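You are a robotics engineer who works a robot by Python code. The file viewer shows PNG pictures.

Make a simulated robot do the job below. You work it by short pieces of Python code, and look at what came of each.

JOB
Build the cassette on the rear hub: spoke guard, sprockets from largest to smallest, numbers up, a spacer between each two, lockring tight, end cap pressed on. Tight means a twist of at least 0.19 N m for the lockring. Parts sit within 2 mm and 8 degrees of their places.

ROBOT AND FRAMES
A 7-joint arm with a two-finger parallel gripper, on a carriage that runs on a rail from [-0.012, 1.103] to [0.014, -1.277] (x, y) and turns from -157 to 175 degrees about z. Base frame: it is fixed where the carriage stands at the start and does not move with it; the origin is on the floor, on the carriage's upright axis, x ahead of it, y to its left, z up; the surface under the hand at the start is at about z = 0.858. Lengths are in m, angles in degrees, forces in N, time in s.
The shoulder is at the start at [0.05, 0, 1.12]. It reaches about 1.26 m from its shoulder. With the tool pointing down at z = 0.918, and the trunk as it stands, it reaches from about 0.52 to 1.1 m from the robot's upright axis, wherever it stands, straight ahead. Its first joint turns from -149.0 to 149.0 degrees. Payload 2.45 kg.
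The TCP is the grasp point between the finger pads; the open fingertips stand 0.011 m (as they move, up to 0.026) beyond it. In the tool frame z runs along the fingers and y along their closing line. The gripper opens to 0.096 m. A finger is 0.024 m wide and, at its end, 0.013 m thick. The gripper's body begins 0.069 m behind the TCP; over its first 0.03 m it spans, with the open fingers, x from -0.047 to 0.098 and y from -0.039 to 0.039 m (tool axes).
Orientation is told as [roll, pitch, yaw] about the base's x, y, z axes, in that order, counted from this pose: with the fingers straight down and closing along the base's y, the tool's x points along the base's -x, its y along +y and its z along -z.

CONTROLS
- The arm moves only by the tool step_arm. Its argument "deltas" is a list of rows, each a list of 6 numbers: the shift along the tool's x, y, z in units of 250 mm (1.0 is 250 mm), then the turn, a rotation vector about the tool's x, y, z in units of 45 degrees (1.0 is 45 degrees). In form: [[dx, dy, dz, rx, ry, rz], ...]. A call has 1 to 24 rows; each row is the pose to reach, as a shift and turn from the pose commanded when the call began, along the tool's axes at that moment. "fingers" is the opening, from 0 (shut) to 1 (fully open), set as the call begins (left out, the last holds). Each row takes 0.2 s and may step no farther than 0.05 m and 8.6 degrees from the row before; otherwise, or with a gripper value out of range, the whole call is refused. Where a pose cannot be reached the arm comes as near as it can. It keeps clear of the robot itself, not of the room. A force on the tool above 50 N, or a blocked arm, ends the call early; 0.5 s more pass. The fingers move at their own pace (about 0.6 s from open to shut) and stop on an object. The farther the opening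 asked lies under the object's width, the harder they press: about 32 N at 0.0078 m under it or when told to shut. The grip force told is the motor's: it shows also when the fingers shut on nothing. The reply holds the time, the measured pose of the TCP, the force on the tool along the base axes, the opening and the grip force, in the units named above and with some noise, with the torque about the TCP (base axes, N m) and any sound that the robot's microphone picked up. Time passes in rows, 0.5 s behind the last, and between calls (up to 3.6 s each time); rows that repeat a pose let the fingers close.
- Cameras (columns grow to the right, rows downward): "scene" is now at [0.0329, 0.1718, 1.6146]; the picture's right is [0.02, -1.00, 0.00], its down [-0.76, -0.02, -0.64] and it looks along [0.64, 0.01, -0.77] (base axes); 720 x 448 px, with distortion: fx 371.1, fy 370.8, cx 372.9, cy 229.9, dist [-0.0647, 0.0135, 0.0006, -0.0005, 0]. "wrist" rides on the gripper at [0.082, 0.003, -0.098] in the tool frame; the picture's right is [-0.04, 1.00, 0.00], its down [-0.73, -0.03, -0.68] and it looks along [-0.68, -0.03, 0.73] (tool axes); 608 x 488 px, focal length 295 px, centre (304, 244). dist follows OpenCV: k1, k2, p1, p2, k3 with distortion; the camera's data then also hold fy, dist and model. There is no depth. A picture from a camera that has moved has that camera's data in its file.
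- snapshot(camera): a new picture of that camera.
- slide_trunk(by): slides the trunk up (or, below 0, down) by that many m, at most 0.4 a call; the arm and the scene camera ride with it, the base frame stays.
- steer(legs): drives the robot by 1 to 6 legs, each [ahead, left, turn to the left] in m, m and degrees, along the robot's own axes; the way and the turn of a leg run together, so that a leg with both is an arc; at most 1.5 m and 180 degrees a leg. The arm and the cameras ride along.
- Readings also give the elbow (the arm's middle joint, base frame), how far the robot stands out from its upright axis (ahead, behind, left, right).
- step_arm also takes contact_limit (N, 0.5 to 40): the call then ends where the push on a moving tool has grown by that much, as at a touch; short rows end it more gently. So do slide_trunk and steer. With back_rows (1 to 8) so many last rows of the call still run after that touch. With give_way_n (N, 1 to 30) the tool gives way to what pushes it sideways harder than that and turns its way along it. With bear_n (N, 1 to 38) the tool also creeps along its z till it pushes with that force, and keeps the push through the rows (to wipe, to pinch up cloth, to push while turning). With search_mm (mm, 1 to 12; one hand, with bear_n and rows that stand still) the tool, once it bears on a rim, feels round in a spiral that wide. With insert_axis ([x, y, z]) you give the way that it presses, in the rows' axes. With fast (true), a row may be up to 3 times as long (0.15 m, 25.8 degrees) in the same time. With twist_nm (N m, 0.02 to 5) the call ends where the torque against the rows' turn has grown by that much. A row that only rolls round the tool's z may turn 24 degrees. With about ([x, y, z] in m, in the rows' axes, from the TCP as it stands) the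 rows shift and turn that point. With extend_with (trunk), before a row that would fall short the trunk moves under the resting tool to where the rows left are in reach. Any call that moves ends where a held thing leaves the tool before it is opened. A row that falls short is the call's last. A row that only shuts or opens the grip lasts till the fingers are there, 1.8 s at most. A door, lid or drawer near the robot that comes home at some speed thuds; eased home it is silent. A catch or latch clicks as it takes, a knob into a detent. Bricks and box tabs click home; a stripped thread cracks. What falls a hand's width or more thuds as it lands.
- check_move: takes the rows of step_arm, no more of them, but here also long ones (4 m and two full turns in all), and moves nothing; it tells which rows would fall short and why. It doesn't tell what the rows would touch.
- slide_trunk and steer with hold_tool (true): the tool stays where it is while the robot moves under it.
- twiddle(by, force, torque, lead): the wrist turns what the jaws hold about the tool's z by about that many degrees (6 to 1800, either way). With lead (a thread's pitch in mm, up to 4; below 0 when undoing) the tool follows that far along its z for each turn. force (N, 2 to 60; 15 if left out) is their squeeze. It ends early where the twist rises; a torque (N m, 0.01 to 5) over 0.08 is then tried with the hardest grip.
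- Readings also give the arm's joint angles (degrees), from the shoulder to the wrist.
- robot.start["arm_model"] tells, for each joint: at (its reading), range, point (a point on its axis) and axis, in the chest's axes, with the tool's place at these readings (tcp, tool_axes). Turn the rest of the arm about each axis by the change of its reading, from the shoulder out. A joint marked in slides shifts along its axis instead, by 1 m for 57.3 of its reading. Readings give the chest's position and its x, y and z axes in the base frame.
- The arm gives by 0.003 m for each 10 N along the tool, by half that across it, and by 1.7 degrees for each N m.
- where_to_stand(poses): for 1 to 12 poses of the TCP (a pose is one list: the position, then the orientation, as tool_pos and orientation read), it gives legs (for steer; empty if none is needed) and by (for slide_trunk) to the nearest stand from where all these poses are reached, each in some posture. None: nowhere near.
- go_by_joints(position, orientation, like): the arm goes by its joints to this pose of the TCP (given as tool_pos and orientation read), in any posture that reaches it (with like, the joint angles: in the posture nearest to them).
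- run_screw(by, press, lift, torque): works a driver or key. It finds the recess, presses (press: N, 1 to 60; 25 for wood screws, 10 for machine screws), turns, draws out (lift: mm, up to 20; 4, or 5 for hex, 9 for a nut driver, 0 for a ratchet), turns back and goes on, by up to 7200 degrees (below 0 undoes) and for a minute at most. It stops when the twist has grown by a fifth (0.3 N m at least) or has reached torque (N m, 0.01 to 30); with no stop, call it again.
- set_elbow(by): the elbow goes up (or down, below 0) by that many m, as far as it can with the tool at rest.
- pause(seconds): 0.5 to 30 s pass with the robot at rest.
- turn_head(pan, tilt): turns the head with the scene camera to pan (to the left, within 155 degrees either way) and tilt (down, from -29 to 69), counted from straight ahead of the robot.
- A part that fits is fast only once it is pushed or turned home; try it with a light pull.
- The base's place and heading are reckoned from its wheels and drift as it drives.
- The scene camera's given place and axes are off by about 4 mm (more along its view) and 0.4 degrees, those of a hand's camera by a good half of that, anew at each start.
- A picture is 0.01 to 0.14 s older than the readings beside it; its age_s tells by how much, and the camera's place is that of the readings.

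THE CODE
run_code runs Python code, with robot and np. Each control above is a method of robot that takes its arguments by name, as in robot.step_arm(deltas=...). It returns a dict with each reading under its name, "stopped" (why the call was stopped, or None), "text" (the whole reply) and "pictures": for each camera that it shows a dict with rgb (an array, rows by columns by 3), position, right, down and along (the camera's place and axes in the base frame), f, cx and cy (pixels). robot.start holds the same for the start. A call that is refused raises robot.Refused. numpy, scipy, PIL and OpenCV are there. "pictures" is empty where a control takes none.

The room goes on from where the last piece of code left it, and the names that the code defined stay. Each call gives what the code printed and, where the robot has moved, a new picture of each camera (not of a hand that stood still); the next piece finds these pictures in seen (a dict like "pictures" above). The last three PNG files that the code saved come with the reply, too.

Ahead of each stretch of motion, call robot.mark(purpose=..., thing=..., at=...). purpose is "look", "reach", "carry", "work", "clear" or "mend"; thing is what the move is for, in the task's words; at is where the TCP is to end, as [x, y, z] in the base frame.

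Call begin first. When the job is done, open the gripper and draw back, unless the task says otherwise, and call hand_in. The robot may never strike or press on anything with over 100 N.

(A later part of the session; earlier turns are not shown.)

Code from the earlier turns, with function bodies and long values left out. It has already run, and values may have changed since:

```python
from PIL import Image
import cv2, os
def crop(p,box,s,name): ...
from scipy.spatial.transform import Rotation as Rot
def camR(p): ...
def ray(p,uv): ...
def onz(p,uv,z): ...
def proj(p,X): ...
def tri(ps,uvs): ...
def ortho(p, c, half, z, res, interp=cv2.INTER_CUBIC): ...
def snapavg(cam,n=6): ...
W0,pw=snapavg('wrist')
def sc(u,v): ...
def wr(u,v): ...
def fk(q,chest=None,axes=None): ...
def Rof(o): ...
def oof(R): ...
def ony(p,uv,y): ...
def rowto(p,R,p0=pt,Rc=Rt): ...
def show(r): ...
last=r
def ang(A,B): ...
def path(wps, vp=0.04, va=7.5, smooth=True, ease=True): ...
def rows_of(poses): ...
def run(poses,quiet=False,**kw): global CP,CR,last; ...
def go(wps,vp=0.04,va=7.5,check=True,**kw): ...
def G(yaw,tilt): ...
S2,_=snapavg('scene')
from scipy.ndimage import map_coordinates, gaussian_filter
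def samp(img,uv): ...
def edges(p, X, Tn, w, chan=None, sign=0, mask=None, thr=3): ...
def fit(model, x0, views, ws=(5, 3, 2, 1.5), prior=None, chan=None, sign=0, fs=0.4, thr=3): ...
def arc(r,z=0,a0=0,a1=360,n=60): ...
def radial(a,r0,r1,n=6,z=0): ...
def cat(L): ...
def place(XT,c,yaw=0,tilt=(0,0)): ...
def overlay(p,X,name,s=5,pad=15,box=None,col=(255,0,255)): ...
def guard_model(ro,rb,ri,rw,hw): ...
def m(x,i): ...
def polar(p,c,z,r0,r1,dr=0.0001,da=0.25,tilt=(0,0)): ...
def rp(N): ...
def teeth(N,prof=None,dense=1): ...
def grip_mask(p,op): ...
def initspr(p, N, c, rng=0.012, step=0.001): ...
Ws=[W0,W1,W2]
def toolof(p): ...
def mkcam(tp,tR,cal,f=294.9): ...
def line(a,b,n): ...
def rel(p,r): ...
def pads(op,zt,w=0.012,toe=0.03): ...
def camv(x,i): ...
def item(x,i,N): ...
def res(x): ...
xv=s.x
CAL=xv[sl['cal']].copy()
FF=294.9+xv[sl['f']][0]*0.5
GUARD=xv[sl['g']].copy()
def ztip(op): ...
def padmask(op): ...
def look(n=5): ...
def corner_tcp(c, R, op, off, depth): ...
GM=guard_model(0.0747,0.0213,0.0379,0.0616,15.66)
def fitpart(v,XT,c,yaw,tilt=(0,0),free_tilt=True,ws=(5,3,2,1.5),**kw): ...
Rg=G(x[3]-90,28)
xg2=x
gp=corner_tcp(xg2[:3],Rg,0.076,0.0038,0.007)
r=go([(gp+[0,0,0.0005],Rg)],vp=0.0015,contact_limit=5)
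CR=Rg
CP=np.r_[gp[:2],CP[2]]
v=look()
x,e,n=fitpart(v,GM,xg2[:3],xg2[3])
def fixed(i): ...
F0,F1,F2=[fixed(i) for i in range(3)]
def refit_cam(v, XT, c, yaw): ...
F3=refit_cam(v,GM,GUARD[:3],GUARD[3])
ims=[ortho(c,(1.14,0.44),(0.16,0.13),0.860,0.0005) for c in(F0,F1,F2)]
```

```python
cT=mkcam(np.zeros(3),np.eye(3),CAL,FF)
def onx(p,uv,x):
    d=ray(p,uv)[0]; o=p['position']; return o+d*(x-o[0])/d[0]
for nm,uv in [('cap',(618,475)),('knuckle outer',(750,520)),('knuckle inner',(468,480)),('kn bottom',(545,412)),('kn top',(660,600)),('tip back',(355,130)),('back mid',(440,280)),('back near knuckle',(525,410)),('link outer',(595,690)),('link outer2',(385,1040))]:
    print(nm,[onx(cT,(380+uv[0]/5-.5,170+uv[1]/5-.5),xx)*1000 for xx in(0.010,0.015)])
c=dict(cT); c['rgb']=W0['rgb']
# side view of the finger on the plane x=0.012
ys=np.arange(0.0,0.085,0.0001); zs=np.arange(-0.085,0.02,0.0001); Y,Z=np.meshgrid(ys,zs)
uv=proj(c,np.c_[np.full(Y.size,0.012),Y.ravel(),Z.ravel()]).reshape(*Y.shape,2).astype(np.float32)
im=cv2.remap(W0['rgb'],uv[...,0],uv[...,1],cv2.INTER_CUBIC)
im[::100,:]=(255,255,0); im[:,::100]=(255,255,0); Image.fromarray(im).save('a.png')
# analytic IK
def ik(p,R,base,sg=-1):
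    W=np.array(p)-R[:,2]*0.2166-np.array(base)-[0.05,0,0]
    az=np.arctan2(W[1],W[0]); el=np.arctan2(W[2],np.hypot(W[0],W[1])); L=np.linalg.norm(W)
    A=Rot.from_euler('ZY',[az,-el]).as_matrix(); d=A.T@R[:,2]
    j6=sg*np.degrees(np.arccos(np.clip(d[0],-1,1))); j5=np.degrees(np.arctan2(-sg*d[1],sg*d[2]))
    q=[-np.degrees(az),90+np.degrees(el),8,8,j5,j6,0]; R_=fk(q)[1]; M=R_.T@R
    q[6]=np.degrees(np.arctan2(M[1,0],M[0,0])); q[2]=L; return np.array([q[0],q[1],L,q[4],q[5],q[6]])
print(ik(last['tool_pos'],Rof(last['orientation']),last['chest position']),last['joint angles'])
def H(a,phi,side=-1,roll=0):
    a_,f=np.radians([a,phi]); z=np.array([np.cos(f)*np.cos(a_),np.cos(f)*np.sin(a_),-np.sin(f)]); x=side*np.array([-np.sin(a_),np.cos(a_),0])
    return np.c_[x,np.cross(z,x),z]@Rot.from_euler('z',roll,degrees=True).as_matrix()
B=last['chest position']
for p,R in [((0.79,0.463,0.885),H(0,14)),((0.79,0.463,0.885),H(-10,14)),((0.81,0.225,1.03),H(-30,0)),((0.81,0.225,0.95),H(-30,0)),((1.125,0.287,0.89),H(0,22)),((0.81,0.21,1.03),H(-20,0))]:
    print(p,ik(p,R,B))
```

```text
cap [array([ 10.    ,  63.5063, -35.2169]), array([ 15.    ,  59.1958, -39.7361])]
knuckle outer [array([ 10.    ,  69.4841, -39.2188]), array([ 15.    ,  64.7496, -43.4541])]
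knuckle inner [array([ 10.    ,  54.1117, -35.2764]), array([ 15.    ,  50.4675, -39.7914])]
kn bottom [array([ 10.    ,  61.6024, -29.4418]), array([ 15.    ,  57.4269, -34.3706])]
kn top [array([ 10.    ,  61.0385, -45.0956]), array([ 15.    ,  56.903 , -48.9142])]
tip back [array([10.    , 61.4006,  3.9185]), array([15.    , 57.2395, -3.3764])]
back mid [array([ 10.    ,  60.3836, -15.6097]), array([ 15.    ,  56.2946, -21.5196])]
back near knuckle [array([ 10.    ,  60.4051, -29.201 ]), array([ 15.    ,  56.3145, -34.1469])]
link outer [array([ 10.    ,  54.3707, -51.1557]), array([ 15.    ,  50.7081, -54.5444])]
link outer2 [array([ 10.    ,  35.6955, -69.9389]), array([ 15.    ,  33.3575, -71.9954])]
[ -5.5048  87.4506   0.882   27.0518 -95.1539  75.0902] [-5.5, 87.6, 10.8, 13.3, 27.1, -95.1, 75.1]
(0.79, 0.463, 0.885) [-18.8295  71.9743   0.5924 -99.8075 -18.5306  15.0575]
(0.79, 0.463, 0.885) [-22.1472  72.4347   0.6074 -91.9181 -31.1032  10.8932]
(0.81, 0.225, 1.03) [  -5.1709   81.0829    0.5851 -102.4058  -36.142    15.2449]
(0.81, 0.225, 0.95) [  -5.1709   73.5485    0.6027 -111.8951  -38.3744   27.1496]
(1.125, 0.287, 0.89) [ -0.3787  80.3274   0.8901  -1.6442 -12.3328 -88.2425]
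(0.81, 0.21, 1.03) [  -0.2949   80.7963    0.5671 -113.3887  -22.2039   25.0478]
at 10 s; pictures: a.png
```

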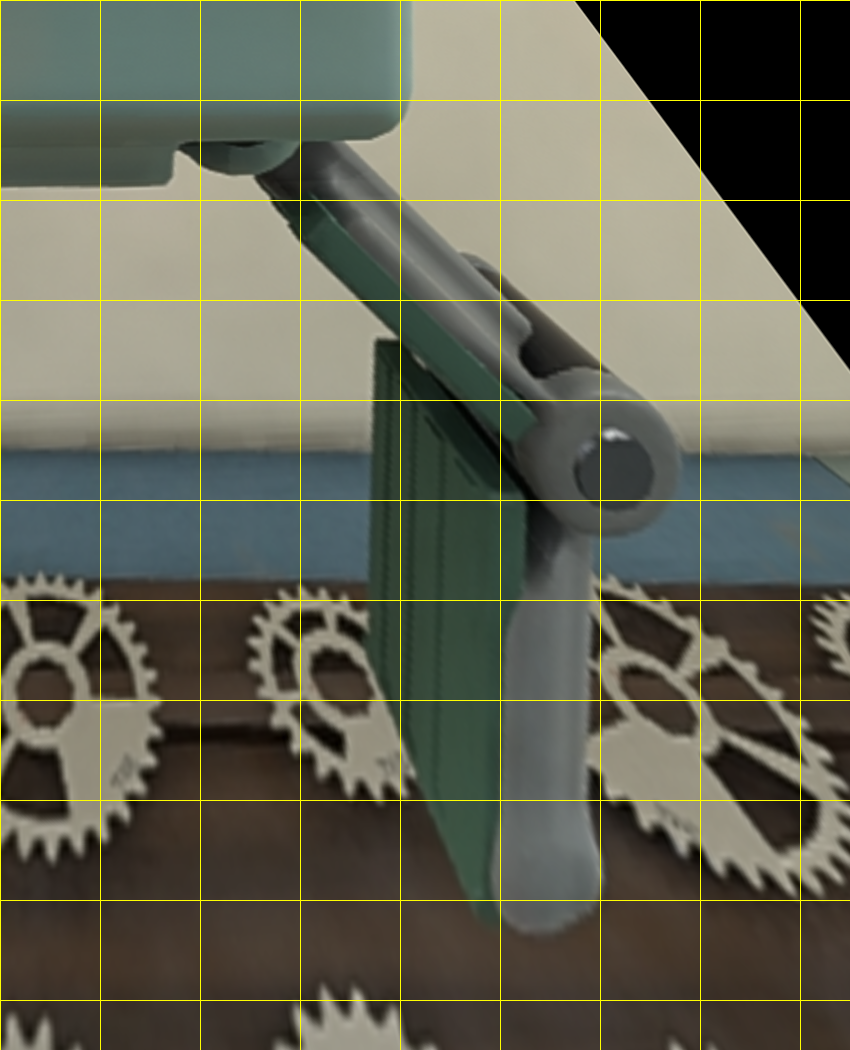

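```python
def profx(c,y0,y1,x0,x1,z):
    xs=np.arange(x0,x1,0.0001); ys=np.linspace(y0,y1,20); X,Y=np.meshgrid(xs,ys)
    X=X-(Y-ys.mean())*0.0105
    uv=proj(c,np.c_[X.ravel(),Y.ravel(),np.full(X.size,z)]).reshape(*X.shape,2)
    v_=samp(c['rgb'].astype(float),uv).mean((0,2)); g=np.gradient(gaussian_filter(v_,2))
    from scipy.signal import find_peaks
    k=find_peaks(np.abs(g),height=0.25)[0]; return [(round(xs[i],4),round(g[i],1)) for i in k]
for c in(F1,F2,F3):
    print(c['position'],profx(c,0.505,0.525,0.98,1.10,0.872))
for c in (F0,F1,F2): print(c['position'],profx(c,0.372,0.388,1.04,1.30,0.872))
for c in (F1,F2,F3): print(c['position'],profx(c,0.505,0.525,0.78,0.82,0.860),profx(c,0.525,0.545,0.95,0.98,0.860))
```

```text
[0.8262 0.2181 1.3382] [(np.float64(0.9862), np.float64(-0.3)), (np.float64(0.9963), np.float64(-3.0)), (np.float64(0.9991), np.float64(2.4)), (np.float64(1.0007), np.float64(-0.5)), (np.float64(1.0526), np.float64(-1.2)), (np.float64(1.0578), np.float64(1.4)), (np.float64(1.078), np.float64(-0.6))]
[0.875  0.5097 1.0746] [(np.float64(0.9852), np.float64(-0.3)), (np.float64(0.9869), np.float64(-0.3)), (np.float64(0.9889), np.float64(-0.6)), (np.float64(0.9923), np.float64(-4.2)), (np.float64(0.9959), np.float64(4.0)), (np.float64(0.9972), np.float64(-1.3)), (np.float64(1.0484), np.float64(-1.8)), (np.float64(1.0578), np.float64(3.3)), (np.float64(1.0592), np.float64(-0.8)), (np.float64(1.0779), np.float64(-0.9))]
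[0.8802 0.485  1.0179] [(np.float64(0.9816), np.float64(-0.3)), (np.float64(0.9823), np.float64(-0.3)), (np.float64(0.9842), np.float64(-0.4)), (np.float64(0.9872), np.float64(-0.7)), (np.float64(0.9893), np.float64(-5.2)), (np.float64(0.994), np.float64(4.9)), (np.float64(0.9951), np.float64(-2.4))]
[ 0.8295 -0.0602  1.3382] [(np.float64(1.0536), np.float64(-1.3)), (np.float64(1.0587), np.float64(1.6)), (np.float64(1.0606), np.float64(0.5)), (np.float64(1.0785), np.float64(-0.4)), (np.float64(1.0802), np.float64(-0.6)), (np.float64(1.1893), np.float64(-0.6)), (np.float64(1.1958), np.float64(1.1)), (np.float64(1.2208), np.float64(-0.6)), (np.float64(1.2701), np.float64(0.6)), (np.float64(1.2718), np.float64(0.6)), (np.float64(1.2742), np.float64(0.5))]
[0.8262 0.2181 1.3382] [(np.float64(1.0537), np.float64(-1.5)), (np.float64(1.059), np.float64(2.1)), (np.float64(1.0794), np.float64(-0.8)), (np.float64(1.1869), np.float64(-0.4)), (np.float64(1.1882), np.float64(-0.4)), (np.float64(1.1901), np.float64(-0.3)), (np.float64(1.1944), np.float64(0.3)), (np.float64(1.1975), np.float64(1.4)), (np.float64(1.2202), np.float64(-0.4)), (np.float64(1.2708), np.float64(0.9))]
[0.875  0.5097 1.0746] [(np.float64(1.0404), np.float64(0.4)), (np.float64(1.0421), np.float64(-0.3)), (np.float64(1.0443), np.float64(-0.3)), (np.float64(1.0506), np.float64(0.4)), (np.float64(1.0533), np.float64(0.4)), (np.float64(1.0565), np.float64(-2.4)), (np.float64(1.0595), np.float64(2.2)), (np.float64(1.0795), np.float64(-0.8)), (np.float64(1.1738), np.float64(-0.3)), (np.float64(1.1798), np.float64(-0.7)), (np.float64(1.1968), np.float64(1.5))]
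[0.8262 0.2181 1.3382] [] [(np.float64(0.9626), np.float64(-2.3)), (np.float64(0.9657), np.float64(0.4)), (np.float64(0.9722), np.float64(0.4))]
[0.875  0.5097 1.0746] [(np.float64(0.7903), np.float64(-0.4)), (np.float64(0.7917), np.float64(-0.5)), (np.float64(0.7941), np.float64(3.1)), (np.float64(0.8087), np.float64(0.3)), (np.float64(0.8117), np.float64(0.3))] [(np.float64(0.9627), np.float64(-3.4)), (np.float64(0.9646), np.float64(0.6)), (np.float64(0.9675), np.float64(0.5))]
[0.8802 0.485  1.0179] [(np.float64(0.7903), np.float64(-0.3)), (np.float64(0.7911), np.float64(-0.3)), (np.float64(0.7921), np.float64(-0.5)), (np.float64(0.7931), np.float64(-0.4)), (np.float64(0.7942), np.float64(3.5)), (np.float64(0.8088), np.float64(0.3)), (np.float64(0.8119), np.float64(0.3)), (np.float64(0.8181), np.float64(-0.5)), (np.float64(0.8188), np.float64(-0.5)), (np.float64(0.8195), np.float64(-0.5))] [(np.float64(0.9629), np.float64(-3.6)), (np.float64(0.9643), np.float64(0.5)), (np.float64(0.9672), np.float64(0.7)), (np.float64(0.9684), np.float64(0.3))]
at 10 s; pictures: none, as the robot has not moved
```

```python
def ztip(op): return 0.0246+np.sqrt(0.0523**2-(op/2-0.011)**2)-0.0523
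def lowtip(R,op): return np.array([0,(1 if R[2,1]<0 else -1)*op/2,ztip(op)])
def tcp_low(pt,R,op): return np.array(pt)-R@lowtip(R,op)
def jpath(ps,B=None,sg=-1):
    B=last['chest position'] if B is None else B
    return np.array([ik(p,R,B,sg) for p,R in ps])
gc=xg2[:3].copy(); OP=0.016
Rh=H(0,15)
pre=tcp_low([gc[0]-0.0747-0.014,gc[1],gc[2]+0.003],Rh,OP); print(pre)
wps=[(CP+[-0.005,0,0.035],CR),(pre+[0,0,0.05],Rh),(pre,Rh)]
ps=path(wps,0.035,7.8); print(len(ps)); print(jpath(ps).round(1))
print(robot.check_move(deltas=rows_of(ps))['text'])
```

```text
[0.7741 0.4604 0.8901]
27
[[  -5.5   88.6    0.9   27.   -96.    75.4]
 [  -5.    89.4    0.9   29.4  -96.5   78.2]
 [  -3.9   88.9    0.9   34.3  -95.1   83.1]
 [  -2.9   88.2    0.8   39.1  -93.3   87.9]
 [  -2.    87.5    0.8   43.7  -91.    92.5]
 [  -1.2   86.6    0.8   48.2  -88.4   96.9]
 [  -0.5   85.8    0.8   52.5  -85.4  101.1]
 [   0.1   84.8    0.8   56.7  -82.   105.1]
 [   0.5   83.8    0.8   60.7  -78.3  109. ]
 [   0.7   82.8    0.8   64.6  -74.3  112.6]
 [   0.8   81.8    0.7   68.4  -69.9  116.1]
 [   0.6   80.7    0.7   72.2  -65.2  119.3]
 [   0.3   79.7    0.7   76.   -60.2  122.4]
 [  -0.3   78.7    0.7   79.7  -54.9  125.3]
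 [  -1.1   77.8    0.7   83.6  -49.4  128. ]
 [  -2.2   76.9    0.6   87.6  -43.5  130.4]
 [  -3.5   76.2    0.6   91.9  -37.4  132.5]
 [  -5.1   75.6    0.6   96.6  -31.1  134.1]
 [  -6.8   75.2    0.6  102.2  -24.6  134.8]
 [  -8.7   74.9    0.6  109.4  -17.9  133.8]
 [ -10.8   74.9    0.6  121.4  -11.3  128.1]
 [ -12.9   75.2    0.6  154.3   -5.5  101.5]
 [ -15.    75.6    0.6 -124.    -5.7   26. ]
 [ -17.1   76.3    0.6  -92.9  -11.6    1.1]
 [ -19.    76.6    0.6  -83.   -18.3   -2.5]
 [ -19.1   74.     0.6  -90.6  -18.4    5.7]
 [ -19.1   72.3    0.6  -95.5  -18.5   10.9]]
Traceback (most recent call last):
  File "code22", line 13, in <module>
    print(robot.check_move(deltas=rows_of(ps))['text'])
          ~~~~~~~~~~~~~~~~^^^^^^^^^^^^^^^^^^^^
Refused: the rows must be a list of 1 to 24 entries
at 10 s; pictures: none, as the robot has not moved
```

```python
def Rwrist(az,el,w): return fk([-np.degrees(az),90+np.degrees(el),8,8,w[0],w[1],w[2]])[1]
def Rfromw(p,w,B):
    R=np.eye(3)*0
    for _ in range(25):
        W=np.array(p)-R[:,2]*0.2166-np.array(B)-[0.05,0,0]
        R=Rwrist(np.arctan2(W[1],W[0]),np.arctan2(W[2],np.hypot(W[0],W[1])),w)
    return R
def pathj(wps,vp=0.04,va=7.8,vj=14,sg=-1,rnd=0.02):
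    # TCP on a rounded polyline, orientation blended in the wrist joints
    B=last['chest position']; P=[CP]+[np.array(w[0],float) for w in wps]; Rs=[CR]+[w[1] for w in wps]
    Q=[ik(p,R,B,sg)[3:] for p,R in zip(P,Rs)]
    D=[];K=40
    for i in range(len(P)-1):
        for t in np.linspace(0,1,K,endpoint=False): D.append(np.r_[P[i]*(1-t)+P[i+1]*t,Q[i]*(1-t)+Q[i+1]*t])
    D.append(np.r_[P[-1],Q[-1]]); D=np.array(D)
    RR=[Rfromw(d[:3],d[3:],B) for d in D]
    c=[max(np.linalg.norm(D[i+1,:3]-D[i,:3])/vp,ang(RR[i],RR[i+1])/va,np.abs(D[i+1,3:]-D[i,3:]).max()/vj,1e-7) for i in range(len(D)-1)]
    s=np.r_[0,np.cumsum(c)]; tot=s[-1]; n=max(1,int(np.ceil(tot+(1 if tot>1 else 0))))
    w=np.ones(n)
    if n>2: w[0]=w[-1]=0.5
    t=np.cumsum(w)/w.sum()*tot; out=[]
    for ti in t[:-1]:
        h=min(0.6,ti,tot-ti); tt=ti+np.linspace(-h,h,5)
        d=np.array([np.interp(tt,s,D[:,k]).mean() for k in range(6)]); out.append((d[:3],Rfromw(d[:3],d[3:],B)))
    out.append((P[-1],Rs[-1])); return out
def handpts(op):
    zt=ztip(op); L=[]
    for s in(-1,1):
        y=op/2
        for x in(-.012,.012): L+=[[x,s*y,zt],[x,s*(y+.013),zt],[x,s*(y+.021),zt-.048]]
        L+=[[x,s*.040,z] for x in(-.047,0,.05,.098) for z in(-.069,-.1,-.13)]
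    return np.array(L)
def lowest(ps,op): 
    Hh=handpts(op); return np.array([(Hh@R.T+p)[:,2].min() for p,R in ps])
def do(ps,**kw):
    t=robot.check_move(deltas=rows_of(ps[:24]))['text']
    if 'every row' not in t: print('NOT MOVED:',t); return None
    nch=int(np.ceil(len(ps)/24)); m=int(np.ceil(len(ps)/nch)) if len(ps)>24 else 24
    while ps:
        r=run(ps[:m],**kw); ps=ps[m:]
        if r['stopped']: break
    return r
wps=[(CP+[-0.01,0,0.04],CR),(pre+[0,0,0.05],Rh),(pre+[0,0,0.012],Rh)]
ps=pathj(wps,0.035,8.2); print(len(ps)); print(np.c_[jpath(ps).round(1),lowest(ps,0.06)])
```

```text
27
[[ -5.5     88.5      0.9     27.     -96.      75.4      0.8826]
 [ -5.9     90.2      0.9     25.3    -95.9     74.7      0.9029]
 [ -7.      90.9      0.8     20.6    -92.6     71.3      0.9035]
 [ -8.3     91.3      0.8     15.6    -89.      67.6      0.9024]
 [ -9.6     91.6      0.8     10.7    -85.4     63.9      0.9022]
 [-10.9     91.7      0.8      5.9    -81.9     60.3      0.9031]
 [-12.2     91.7      0.8      1.1    -78.4     56.8      0.9022]
 [-13.5     91.5      0.8     -3.6    -75.      53.3      0.9022]
 [-14.7     91.1      0.7     -8.3    -71.6     49.8      0.9032]
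 [-15.9     90.7      0.7    -12.9    -68.2     46.3      0.905 ]
 [-17.      90.1      0.7    -17.4    -64.9     42.9      0.9078]
 [-18.      89.3      0.7    -22.     -61.6     39.6      0.9101]
 [-18.8     88.5      0.7    -26.5    -58.3     36.2      0.9073]
 [-19.6     87.6      0.7    -30.9    -55.1     32.9      0.9045]
 [-20.2     86.7      0.7    -35.4    -51.8     29.6      0.9017]
 [-20.7     85.7      0.6    -39.8    -48.6     26.3      0.8974]
 [-21.1     84.6      0.6    -44.2    -45.4     23.       0.8919]
 [-21.3     83.6      0.6    -48.6    -42.2     19.7      0.8882]
 [-21.4     82.6      0.6    -52.9    -39.      16.5      0.8865]
 [-21.4     81.5      0.6    -57.3    -35.9     13.2      0.8868]
 [-21.2     80.6      0.6    -61.7    -32.7     10.       0.889 ]
 [-20.9     79.7      0.6    -66.1    -29.5      6.7      0.8899]
 [-20.5     78.8      0.6    -70.5    -26.3      3.4      0.8901]
 [-20.      78.1      0.6    -74.9    -23.1      0.1      0.891 ]
 [-19.4     77.3      0.6    -79.6    -20.      -2.5      0.8907]
 [-19.1     75.1      0.6    -87.1    -18.5      2.1      0.872 ]
 [-19.1     73.5      0.6    -92.1    -18.4      7.3      0.8551]]
at 10 s; pictures: none, as the robot has not moved
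```

```python
robot.mark(purpose='mend',thing='spoke guard',at=list(map(float,pre)))
wps=[(CP+[-0.01,0,0.05],CR),(pre+[0,0,0.045],Rh),(pre,Rh)]
ps=pathj(wps,0.035,8.2); print(len(ps),lowest(ps,OP))
r=do(ps[:4],quiet=True); r=do(ps[4:],fingers=OP/0.096)
v=look(); S3,_=snapavg('scene')
X=np.vstack([place(GM,gc,xg2[3])[0],pads(v['op'],ztip(v['op']))[0]@CR.T+CP])
Image.fromarray(np.ascontiguousarray(np.rot90(overlay(v,X,None,3.5,box=(180,0,440,400)),1))).save('a.png')
```

```text
27 [0.88   0.9069 0.9115 0.9106 0.9105 0.911  0.9099 0.9089 0.9086 0.9089 0.9098 0.9108 0.9093 0.908  0.9051 0.8971 0.8909 0.8868 0.8846 0.8845 0.8864 0.8903
 0.896  0.9035 0.9044 0.8807 0.8635]
{'stopped': None, 'clock': 16.3, 'tool_pos': [0.774, 0.4605, 0.8908], 'orientation': [-75.2, -0.2, 90.1], 'wrist_force': [-0.3, -0.1, 0.0], 'moment': [-0.02, -0.03, 0.0], 'opening': 0.0164, 'grip_force': 0.1, 'joint angles': [-19.1, 72.4, 2.2, 4.4, -96.2, -18.4, 11.6], 'robot x, y, heading': [-0.0022, 0.2814, 0.0], 'chest position': [-0.0032, 0.2813, 1.1208]}
{"joints allow a turn about the tool's z of": [160.0, -180.0]}
  meas-cmd mm [-0.1393  0.1244  0.7187] deg [ 0.2002 -0.1998  0.0997]
at 16 s; pictures: scene, wrist, a.png
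```

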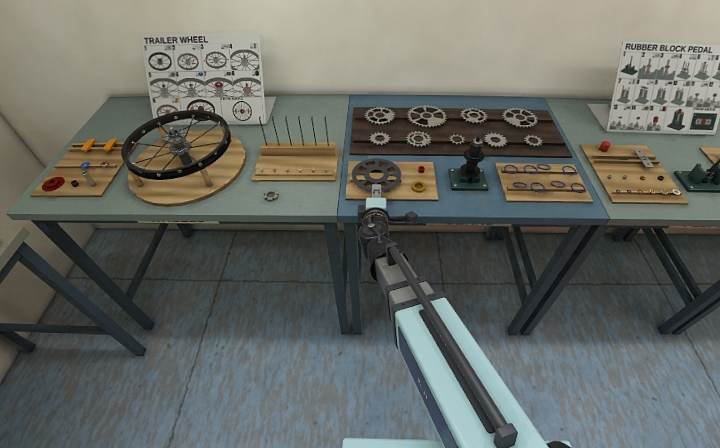

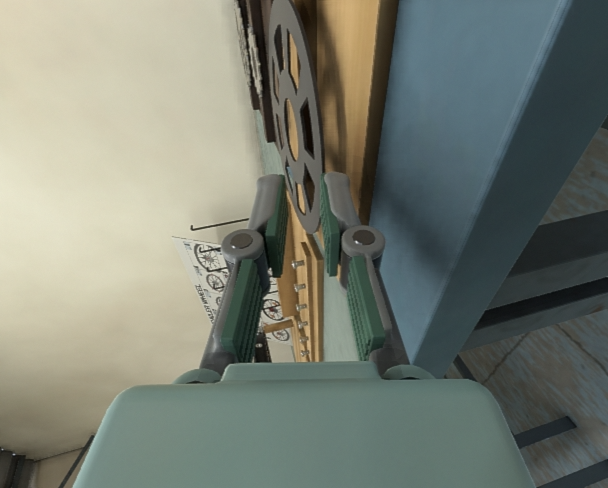

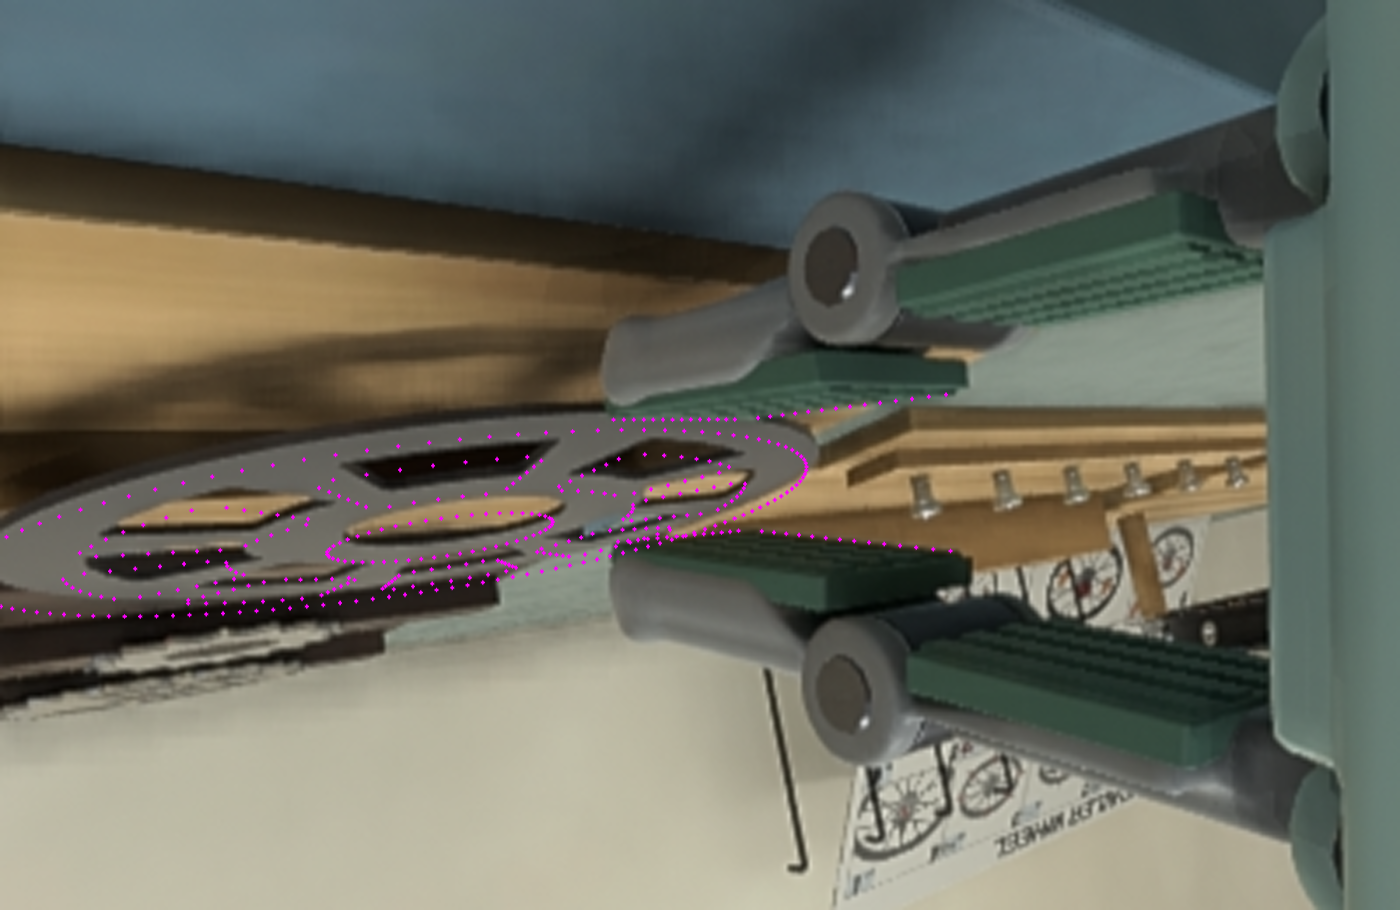

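```python
def up(im,name):
    k=-1 if CR[2,1]<0 else 1
    Image.fromarray(np.ascontiguousarray(np.rot90(im,k))).save(name)
def thick(XT,cam,c,yaw,tilt,t,solid):
    # add lower edges of the walls that face the camera; solid(X) is not needed: tangents run with the material on their left
    X,T=place(XT,c,yaw,tilt); nz=Rot.from_rotvec(np.radians([tilt[0],tilt[1],0])).apply([0,0,1])
    out=np.cross(T,nz); vis=((cam['position']-X)*out).sum(1)>0
    return X-nz*t*vis[:,None],T
def guard_or(ro=0.0747,rb=0.0213,ri=0.0379,rw=0.0616,hw=15.66):
    neg=lambda a:(a[0],-a[1])
    L=[arc(ro,n=160),neg(arc(rb,n=60))]
    for k in range(8):
        a=45*k; L+=[arc(ri,0,a-hw+4,a+hw-4,5),neg(arc(rw,0,a-hw+3,a+hw-3,7)),neg(radial(a-hw,ri+.003,rw-.003)),radial(a+hw,ri+.003,rw-.003)]
    return cat(L)
GO=guard_or()
def hidden_only(XT,cam,c,yaw,tilt=(0,0)):
    X,T=place(XT,c,yaw,tilt); nz=Rot.from_rotvec(np.radians([tilt[0],tilt[1],0])).apply([0,0,1])
    k=((cam['position']-X)*np.cross(T,nz)).sum(1)<0; return XT[0][k],XT[1][k]
v3=v
x,e,n=fitpart(v,hidden_only(GO,v,gc,xg2[3]),gc-[0,0,0.003],xg2[3],ws=(3,2,1.5,1)); print(x,e,n,gc)
up(overlay(v,place(GO,x[:3],x[3],x[4:6])[0],None,5.5,box=(230,0,370,260)),'a.png')
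print(v['tp'],v['rp'],v['CP'],np.degrees(Rot.from_matrix(v['tR']@CR.T).as_rotvec()))
```

```text
[ 0.8835  0.4634  0.8703 21.4777 -0.0828  0.2586] 0.2987533500513138 [194] [0.8844 0.4604 0.873 ]
[0.7763 0.4591 0.8908] [0.774  0.4605 0.8908] [0.7741 0.4604 0.8901] [ 0.0893 -0.3883  0.2259]
at 16 s; pictures: a.png
```

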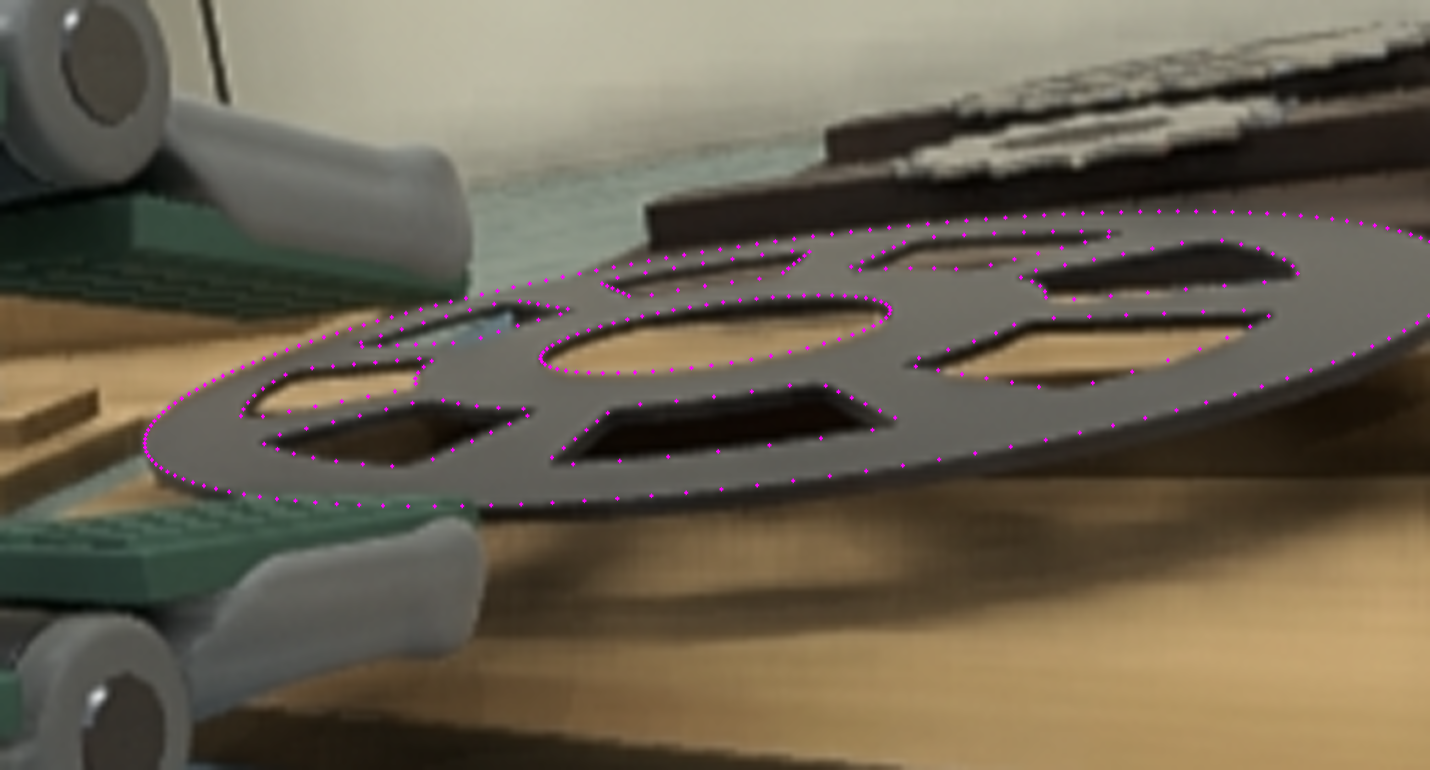

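```python
CAL[2]+=0.0016
def ztip(op): return 0.0262+np.sqrt(0.0523**2-(op/2-0.011)**2)-0.0523
gc=x[:3]+CR[:,2]*0.0016; gyaw=x[3]; OP=0.0164
rim=gc[0]-0.0747
a=tcp_low([rim-0.004,gc[1],gc[2]+0.0025],Rh,OP); b=tcp_low([rim+0.0125,gc[1],gc[2]+0.0025],Rh,OP)
robot.mark(purpose='work',thing='spoke guard',at=list(map(float,b)))
ps=path([(a,Rh),(b,Rh)],0.006)+[(b-[0.003,0,0],Rh)]
r=run(ps,contact_limit=5)
v=look(); up(overlay(v,pads(v['op'],ztip(v['op']))[0]@CR.T+CP,None,5,box=(230,0,390,290)),'a.png')
```

```text
{'stopped': None, 'clock': 18.2, 'tool_pos': [0.7987, 0.4633, 0.8874], 'orientation': [-75.1, -0.2, 90.2], 'wrist_force': [-0.1, -0.6, 0.1], 'moment': [0.02, 0.0, -0.01], 'opening': 0.0164, 'grip_force': 0.0, 'joint angles': [-18.5, 72.8, 2.8, 5.1, -95.0, -17.8, 10.2], 'robot x, y, heading': [-0.0022, 0.2814, 0.0], 'chest position': [-0.0031, 0.2813, 1.1208]}
{"joints allow a turn about the tool's z of": [160.0, -180.0]}
  meas-cmd mm [ 2.009  -0.0523  0.3626] deg [ 0.2002 -0.0997  0.1998]
at 18 s; pictures: scene, wrist, a.png
```

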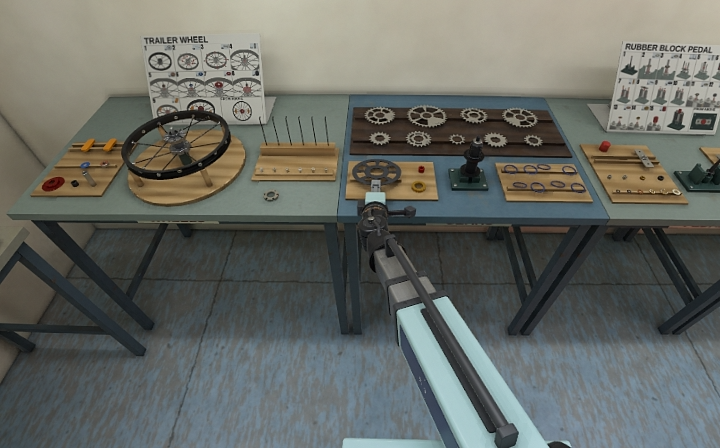

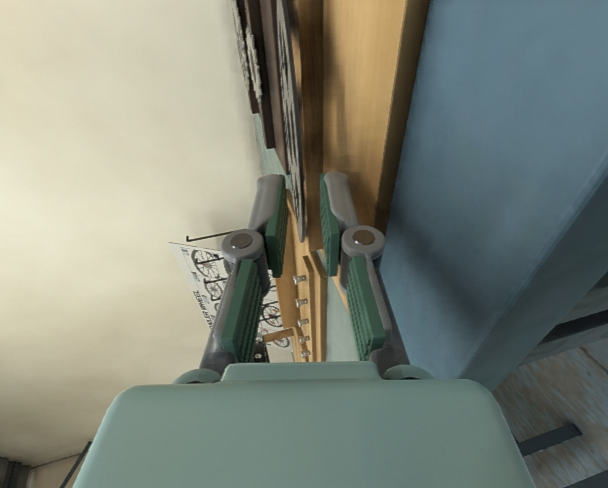

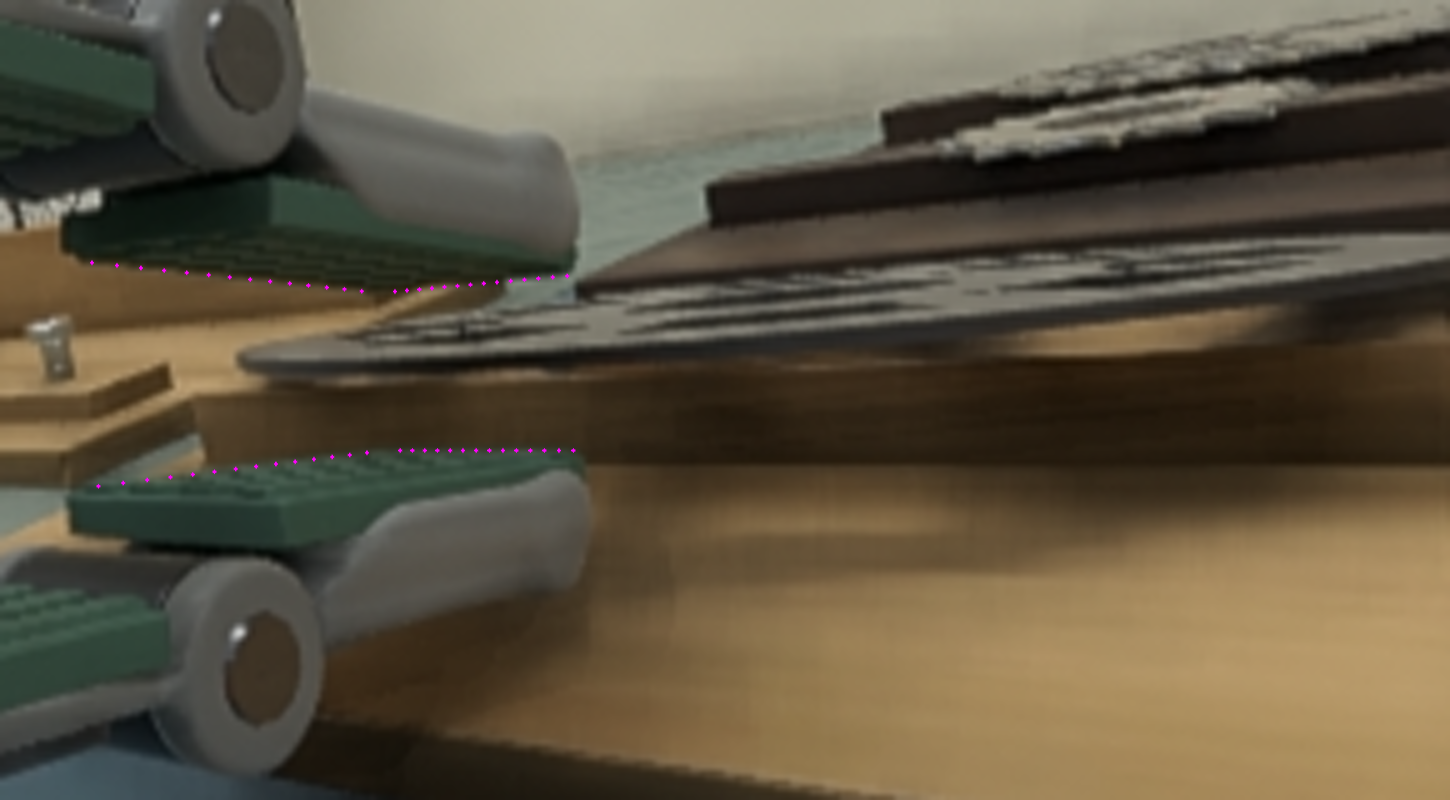

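```python
c0=gc+[0.0125,0,-0.0005]
x,e,n=fitpart(v,hidden_only(GO,v,c0,gyaw,(0,8.8)),c0,gyaw,tilt=(0,8.8),ws=(2,1.5,1)); print(x,e,n)
up(overlay(v,place(GO,x[:3],x[3],x[4:6])[0],None,5.5,box=(250,0,350,260)),'b.png')
robot.mark(purpose='reach',thing='spoke guard',at=list(map(float,CP+[0.028,0,0.009])))
r=run(path([(CP+[0.025,0,0],Rh),(CP+[0.028,0,0.009],Rh)],0.007),contact_limit=6)
if not r['stopped']:
    r=run([(CP,CR)],fingers=0)
v=look(); S4,_=snapavg('scene'); up(overlay(v,pads(v['op'],ztip(v['op']))[0]@CR.T+CP,None,5,box=(230,0,390,290)),'a.png')
```

```text
[ 0.8849  0.4552  0.872  28.5001 -0.0538  8.4207] 0.3534407010946966 [198]
{'stopped': None, 'clock': 20.2, 'tool_pos': [0.8249, 0.4635, 0.8948], 'orientation': [-75.1, 0.0, 90.0], 'wrist_force': [0.1, 0.6, -0.4], 'moment': [0.01, 0.03, -0.03], 'opening': 0.0164, 'grip_force': 0.2, 'joint angles': [-17.8, 74.2, 3.5, 5.7, -90.8, -17.1, 5.7], 'robot x, y, heading': [-0.0022, 0.2814, 0.0], 'chest position': [-0.0032, 0.2812, 1.1208]}
{"joints allow a turn about the tool's z of": [170.0, -180.0]}
  meas-cmd mm [ 0.209   0.1477 -1.2374] deg [ 0.  -0.1 -0. ]
{'stopped': None, 'clock': 20.8, 'tool_pos': [0.8265, 0.464, 0.8955], 'orientation': [-75.1, 0.0, 90.0], 'wrist_force': [-0.5, -0.1, 0.5], 'moment': [-0.01, 0.03, -0.01], 'opening': 0.0022, 'grip_force': 28.2, 'joint angles': [-17.8, 74.3, 3.5, 5.7, -90.5, -17.1, 5.4], 'robot x, y, heading': [-0.0022, 0.2814, 0.0], 'chest position': [-0.0031, 0.2813, 1.1208]}
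{'mean force': [0.28, -0.15, -0.08], "joints allow a turn about the tool's z of": [170.0, -180.0]}
  meas-cmd mm [ 1.809   0.6477 -0.5374] deg [ 0.  -0.1 -0. ]
at 21 s; pictures: scene, wrist, b.png, a.png
```

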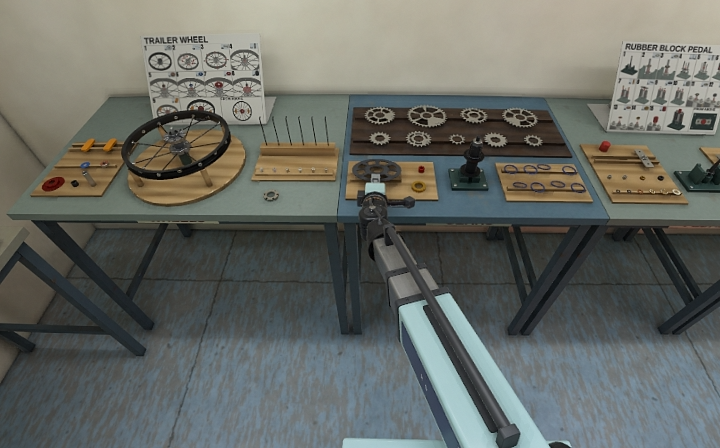

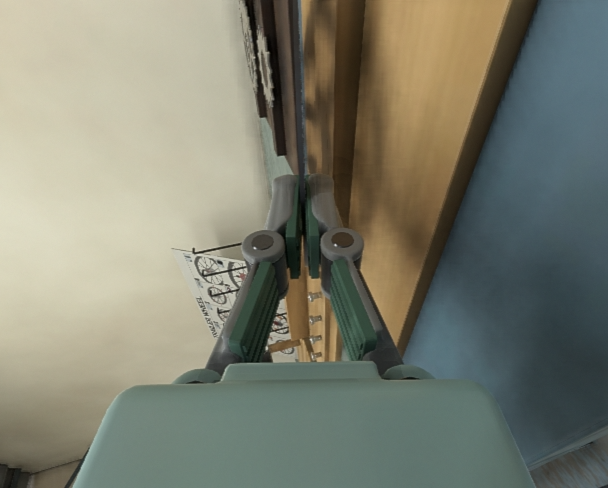

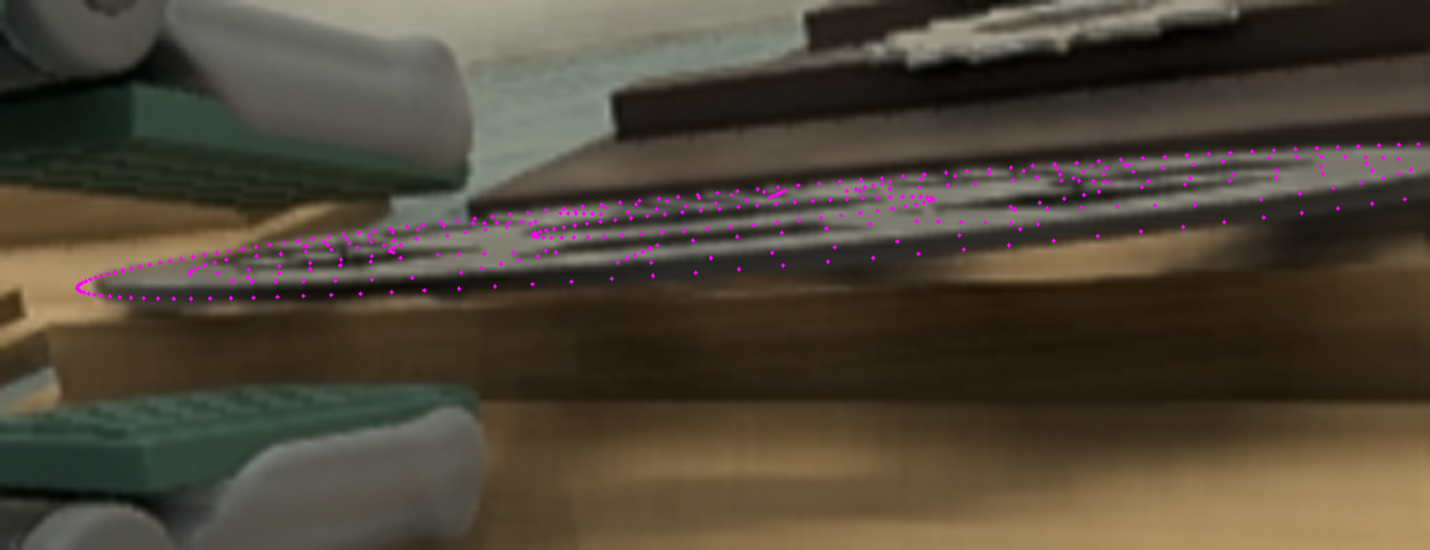

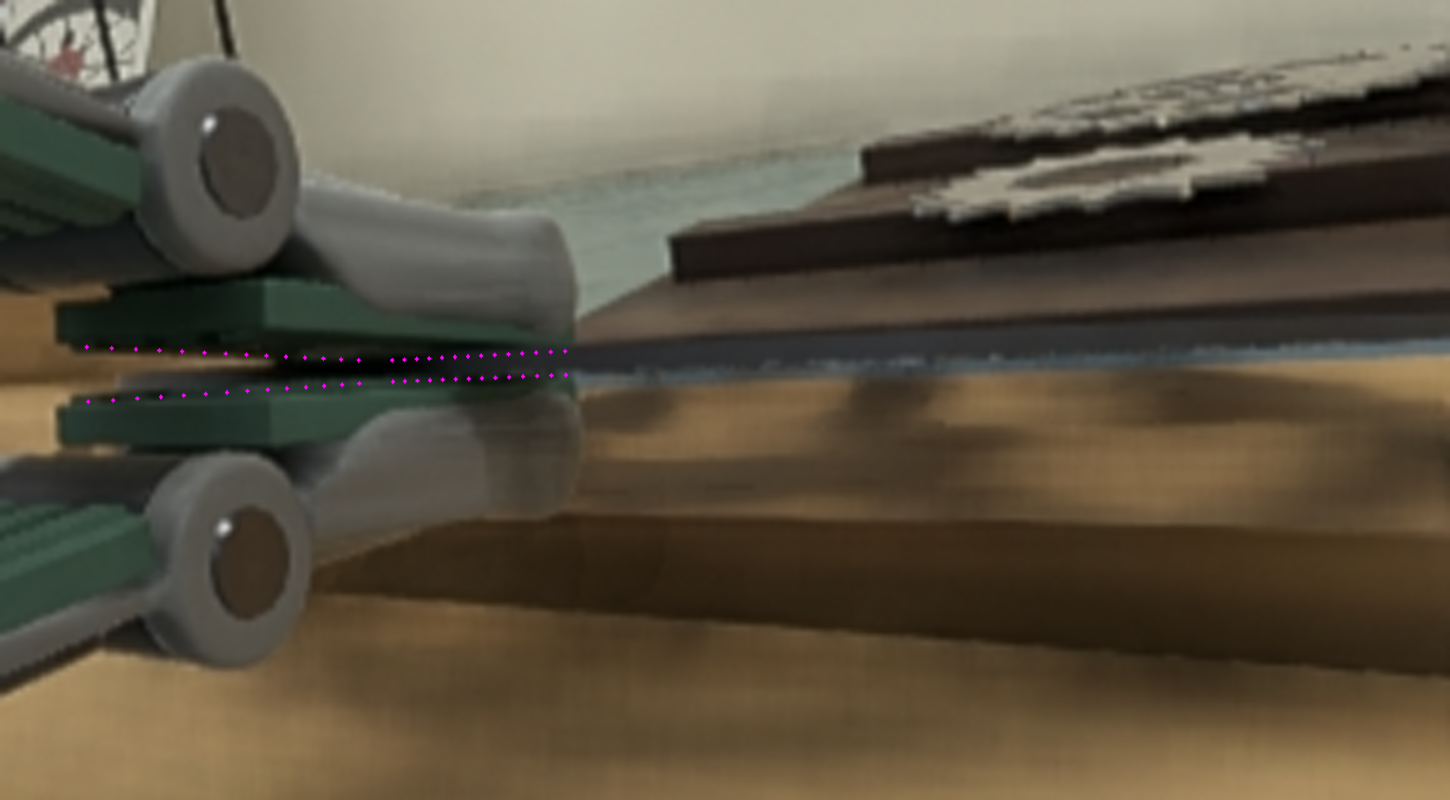

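```python
Pgrasp=(CP.copy(),CR.copy())
def brighten(im,g=0.55): return (255*(im/255.)**g).astype(np.uint8)
def cropb(p,box,s,g=0.55): return brighten(cv2.resize(p['rgb'][box[1]:box[3],box[0]:box[2]],None,fx=s,fy=s,interpolation=cv2.INTER_CUBIC),g)
top,_=tri([F0,F1],[(420+1070/7-.5,286/7-.5),(170+370/3.7-.5,213/3.7-.5)]); print(top,_)
wh,_=tri([F0,F1],[(420+1005/7-.5,273/7-.5),(170+371/3.7-.5,205/3.7-.5)]); print(wh,_)
Image.fromarray(cropb(F0,(470,0,590,70),11)).save('a.png'); Image.fromarray(cropb(F1,(240,0,310,82),12)).save('b.png'); Image.fromarray(cropb(S4,(440,130,500,195),15)).save('c.png')
```

```text
[0.8858 0.1846 1.0142] [0.0003, 0.0003]
[0.886  0.1839 1.0024] [0.0003, 0.0003]
at 21 s; pictures: a.png, b.png, c.png
```

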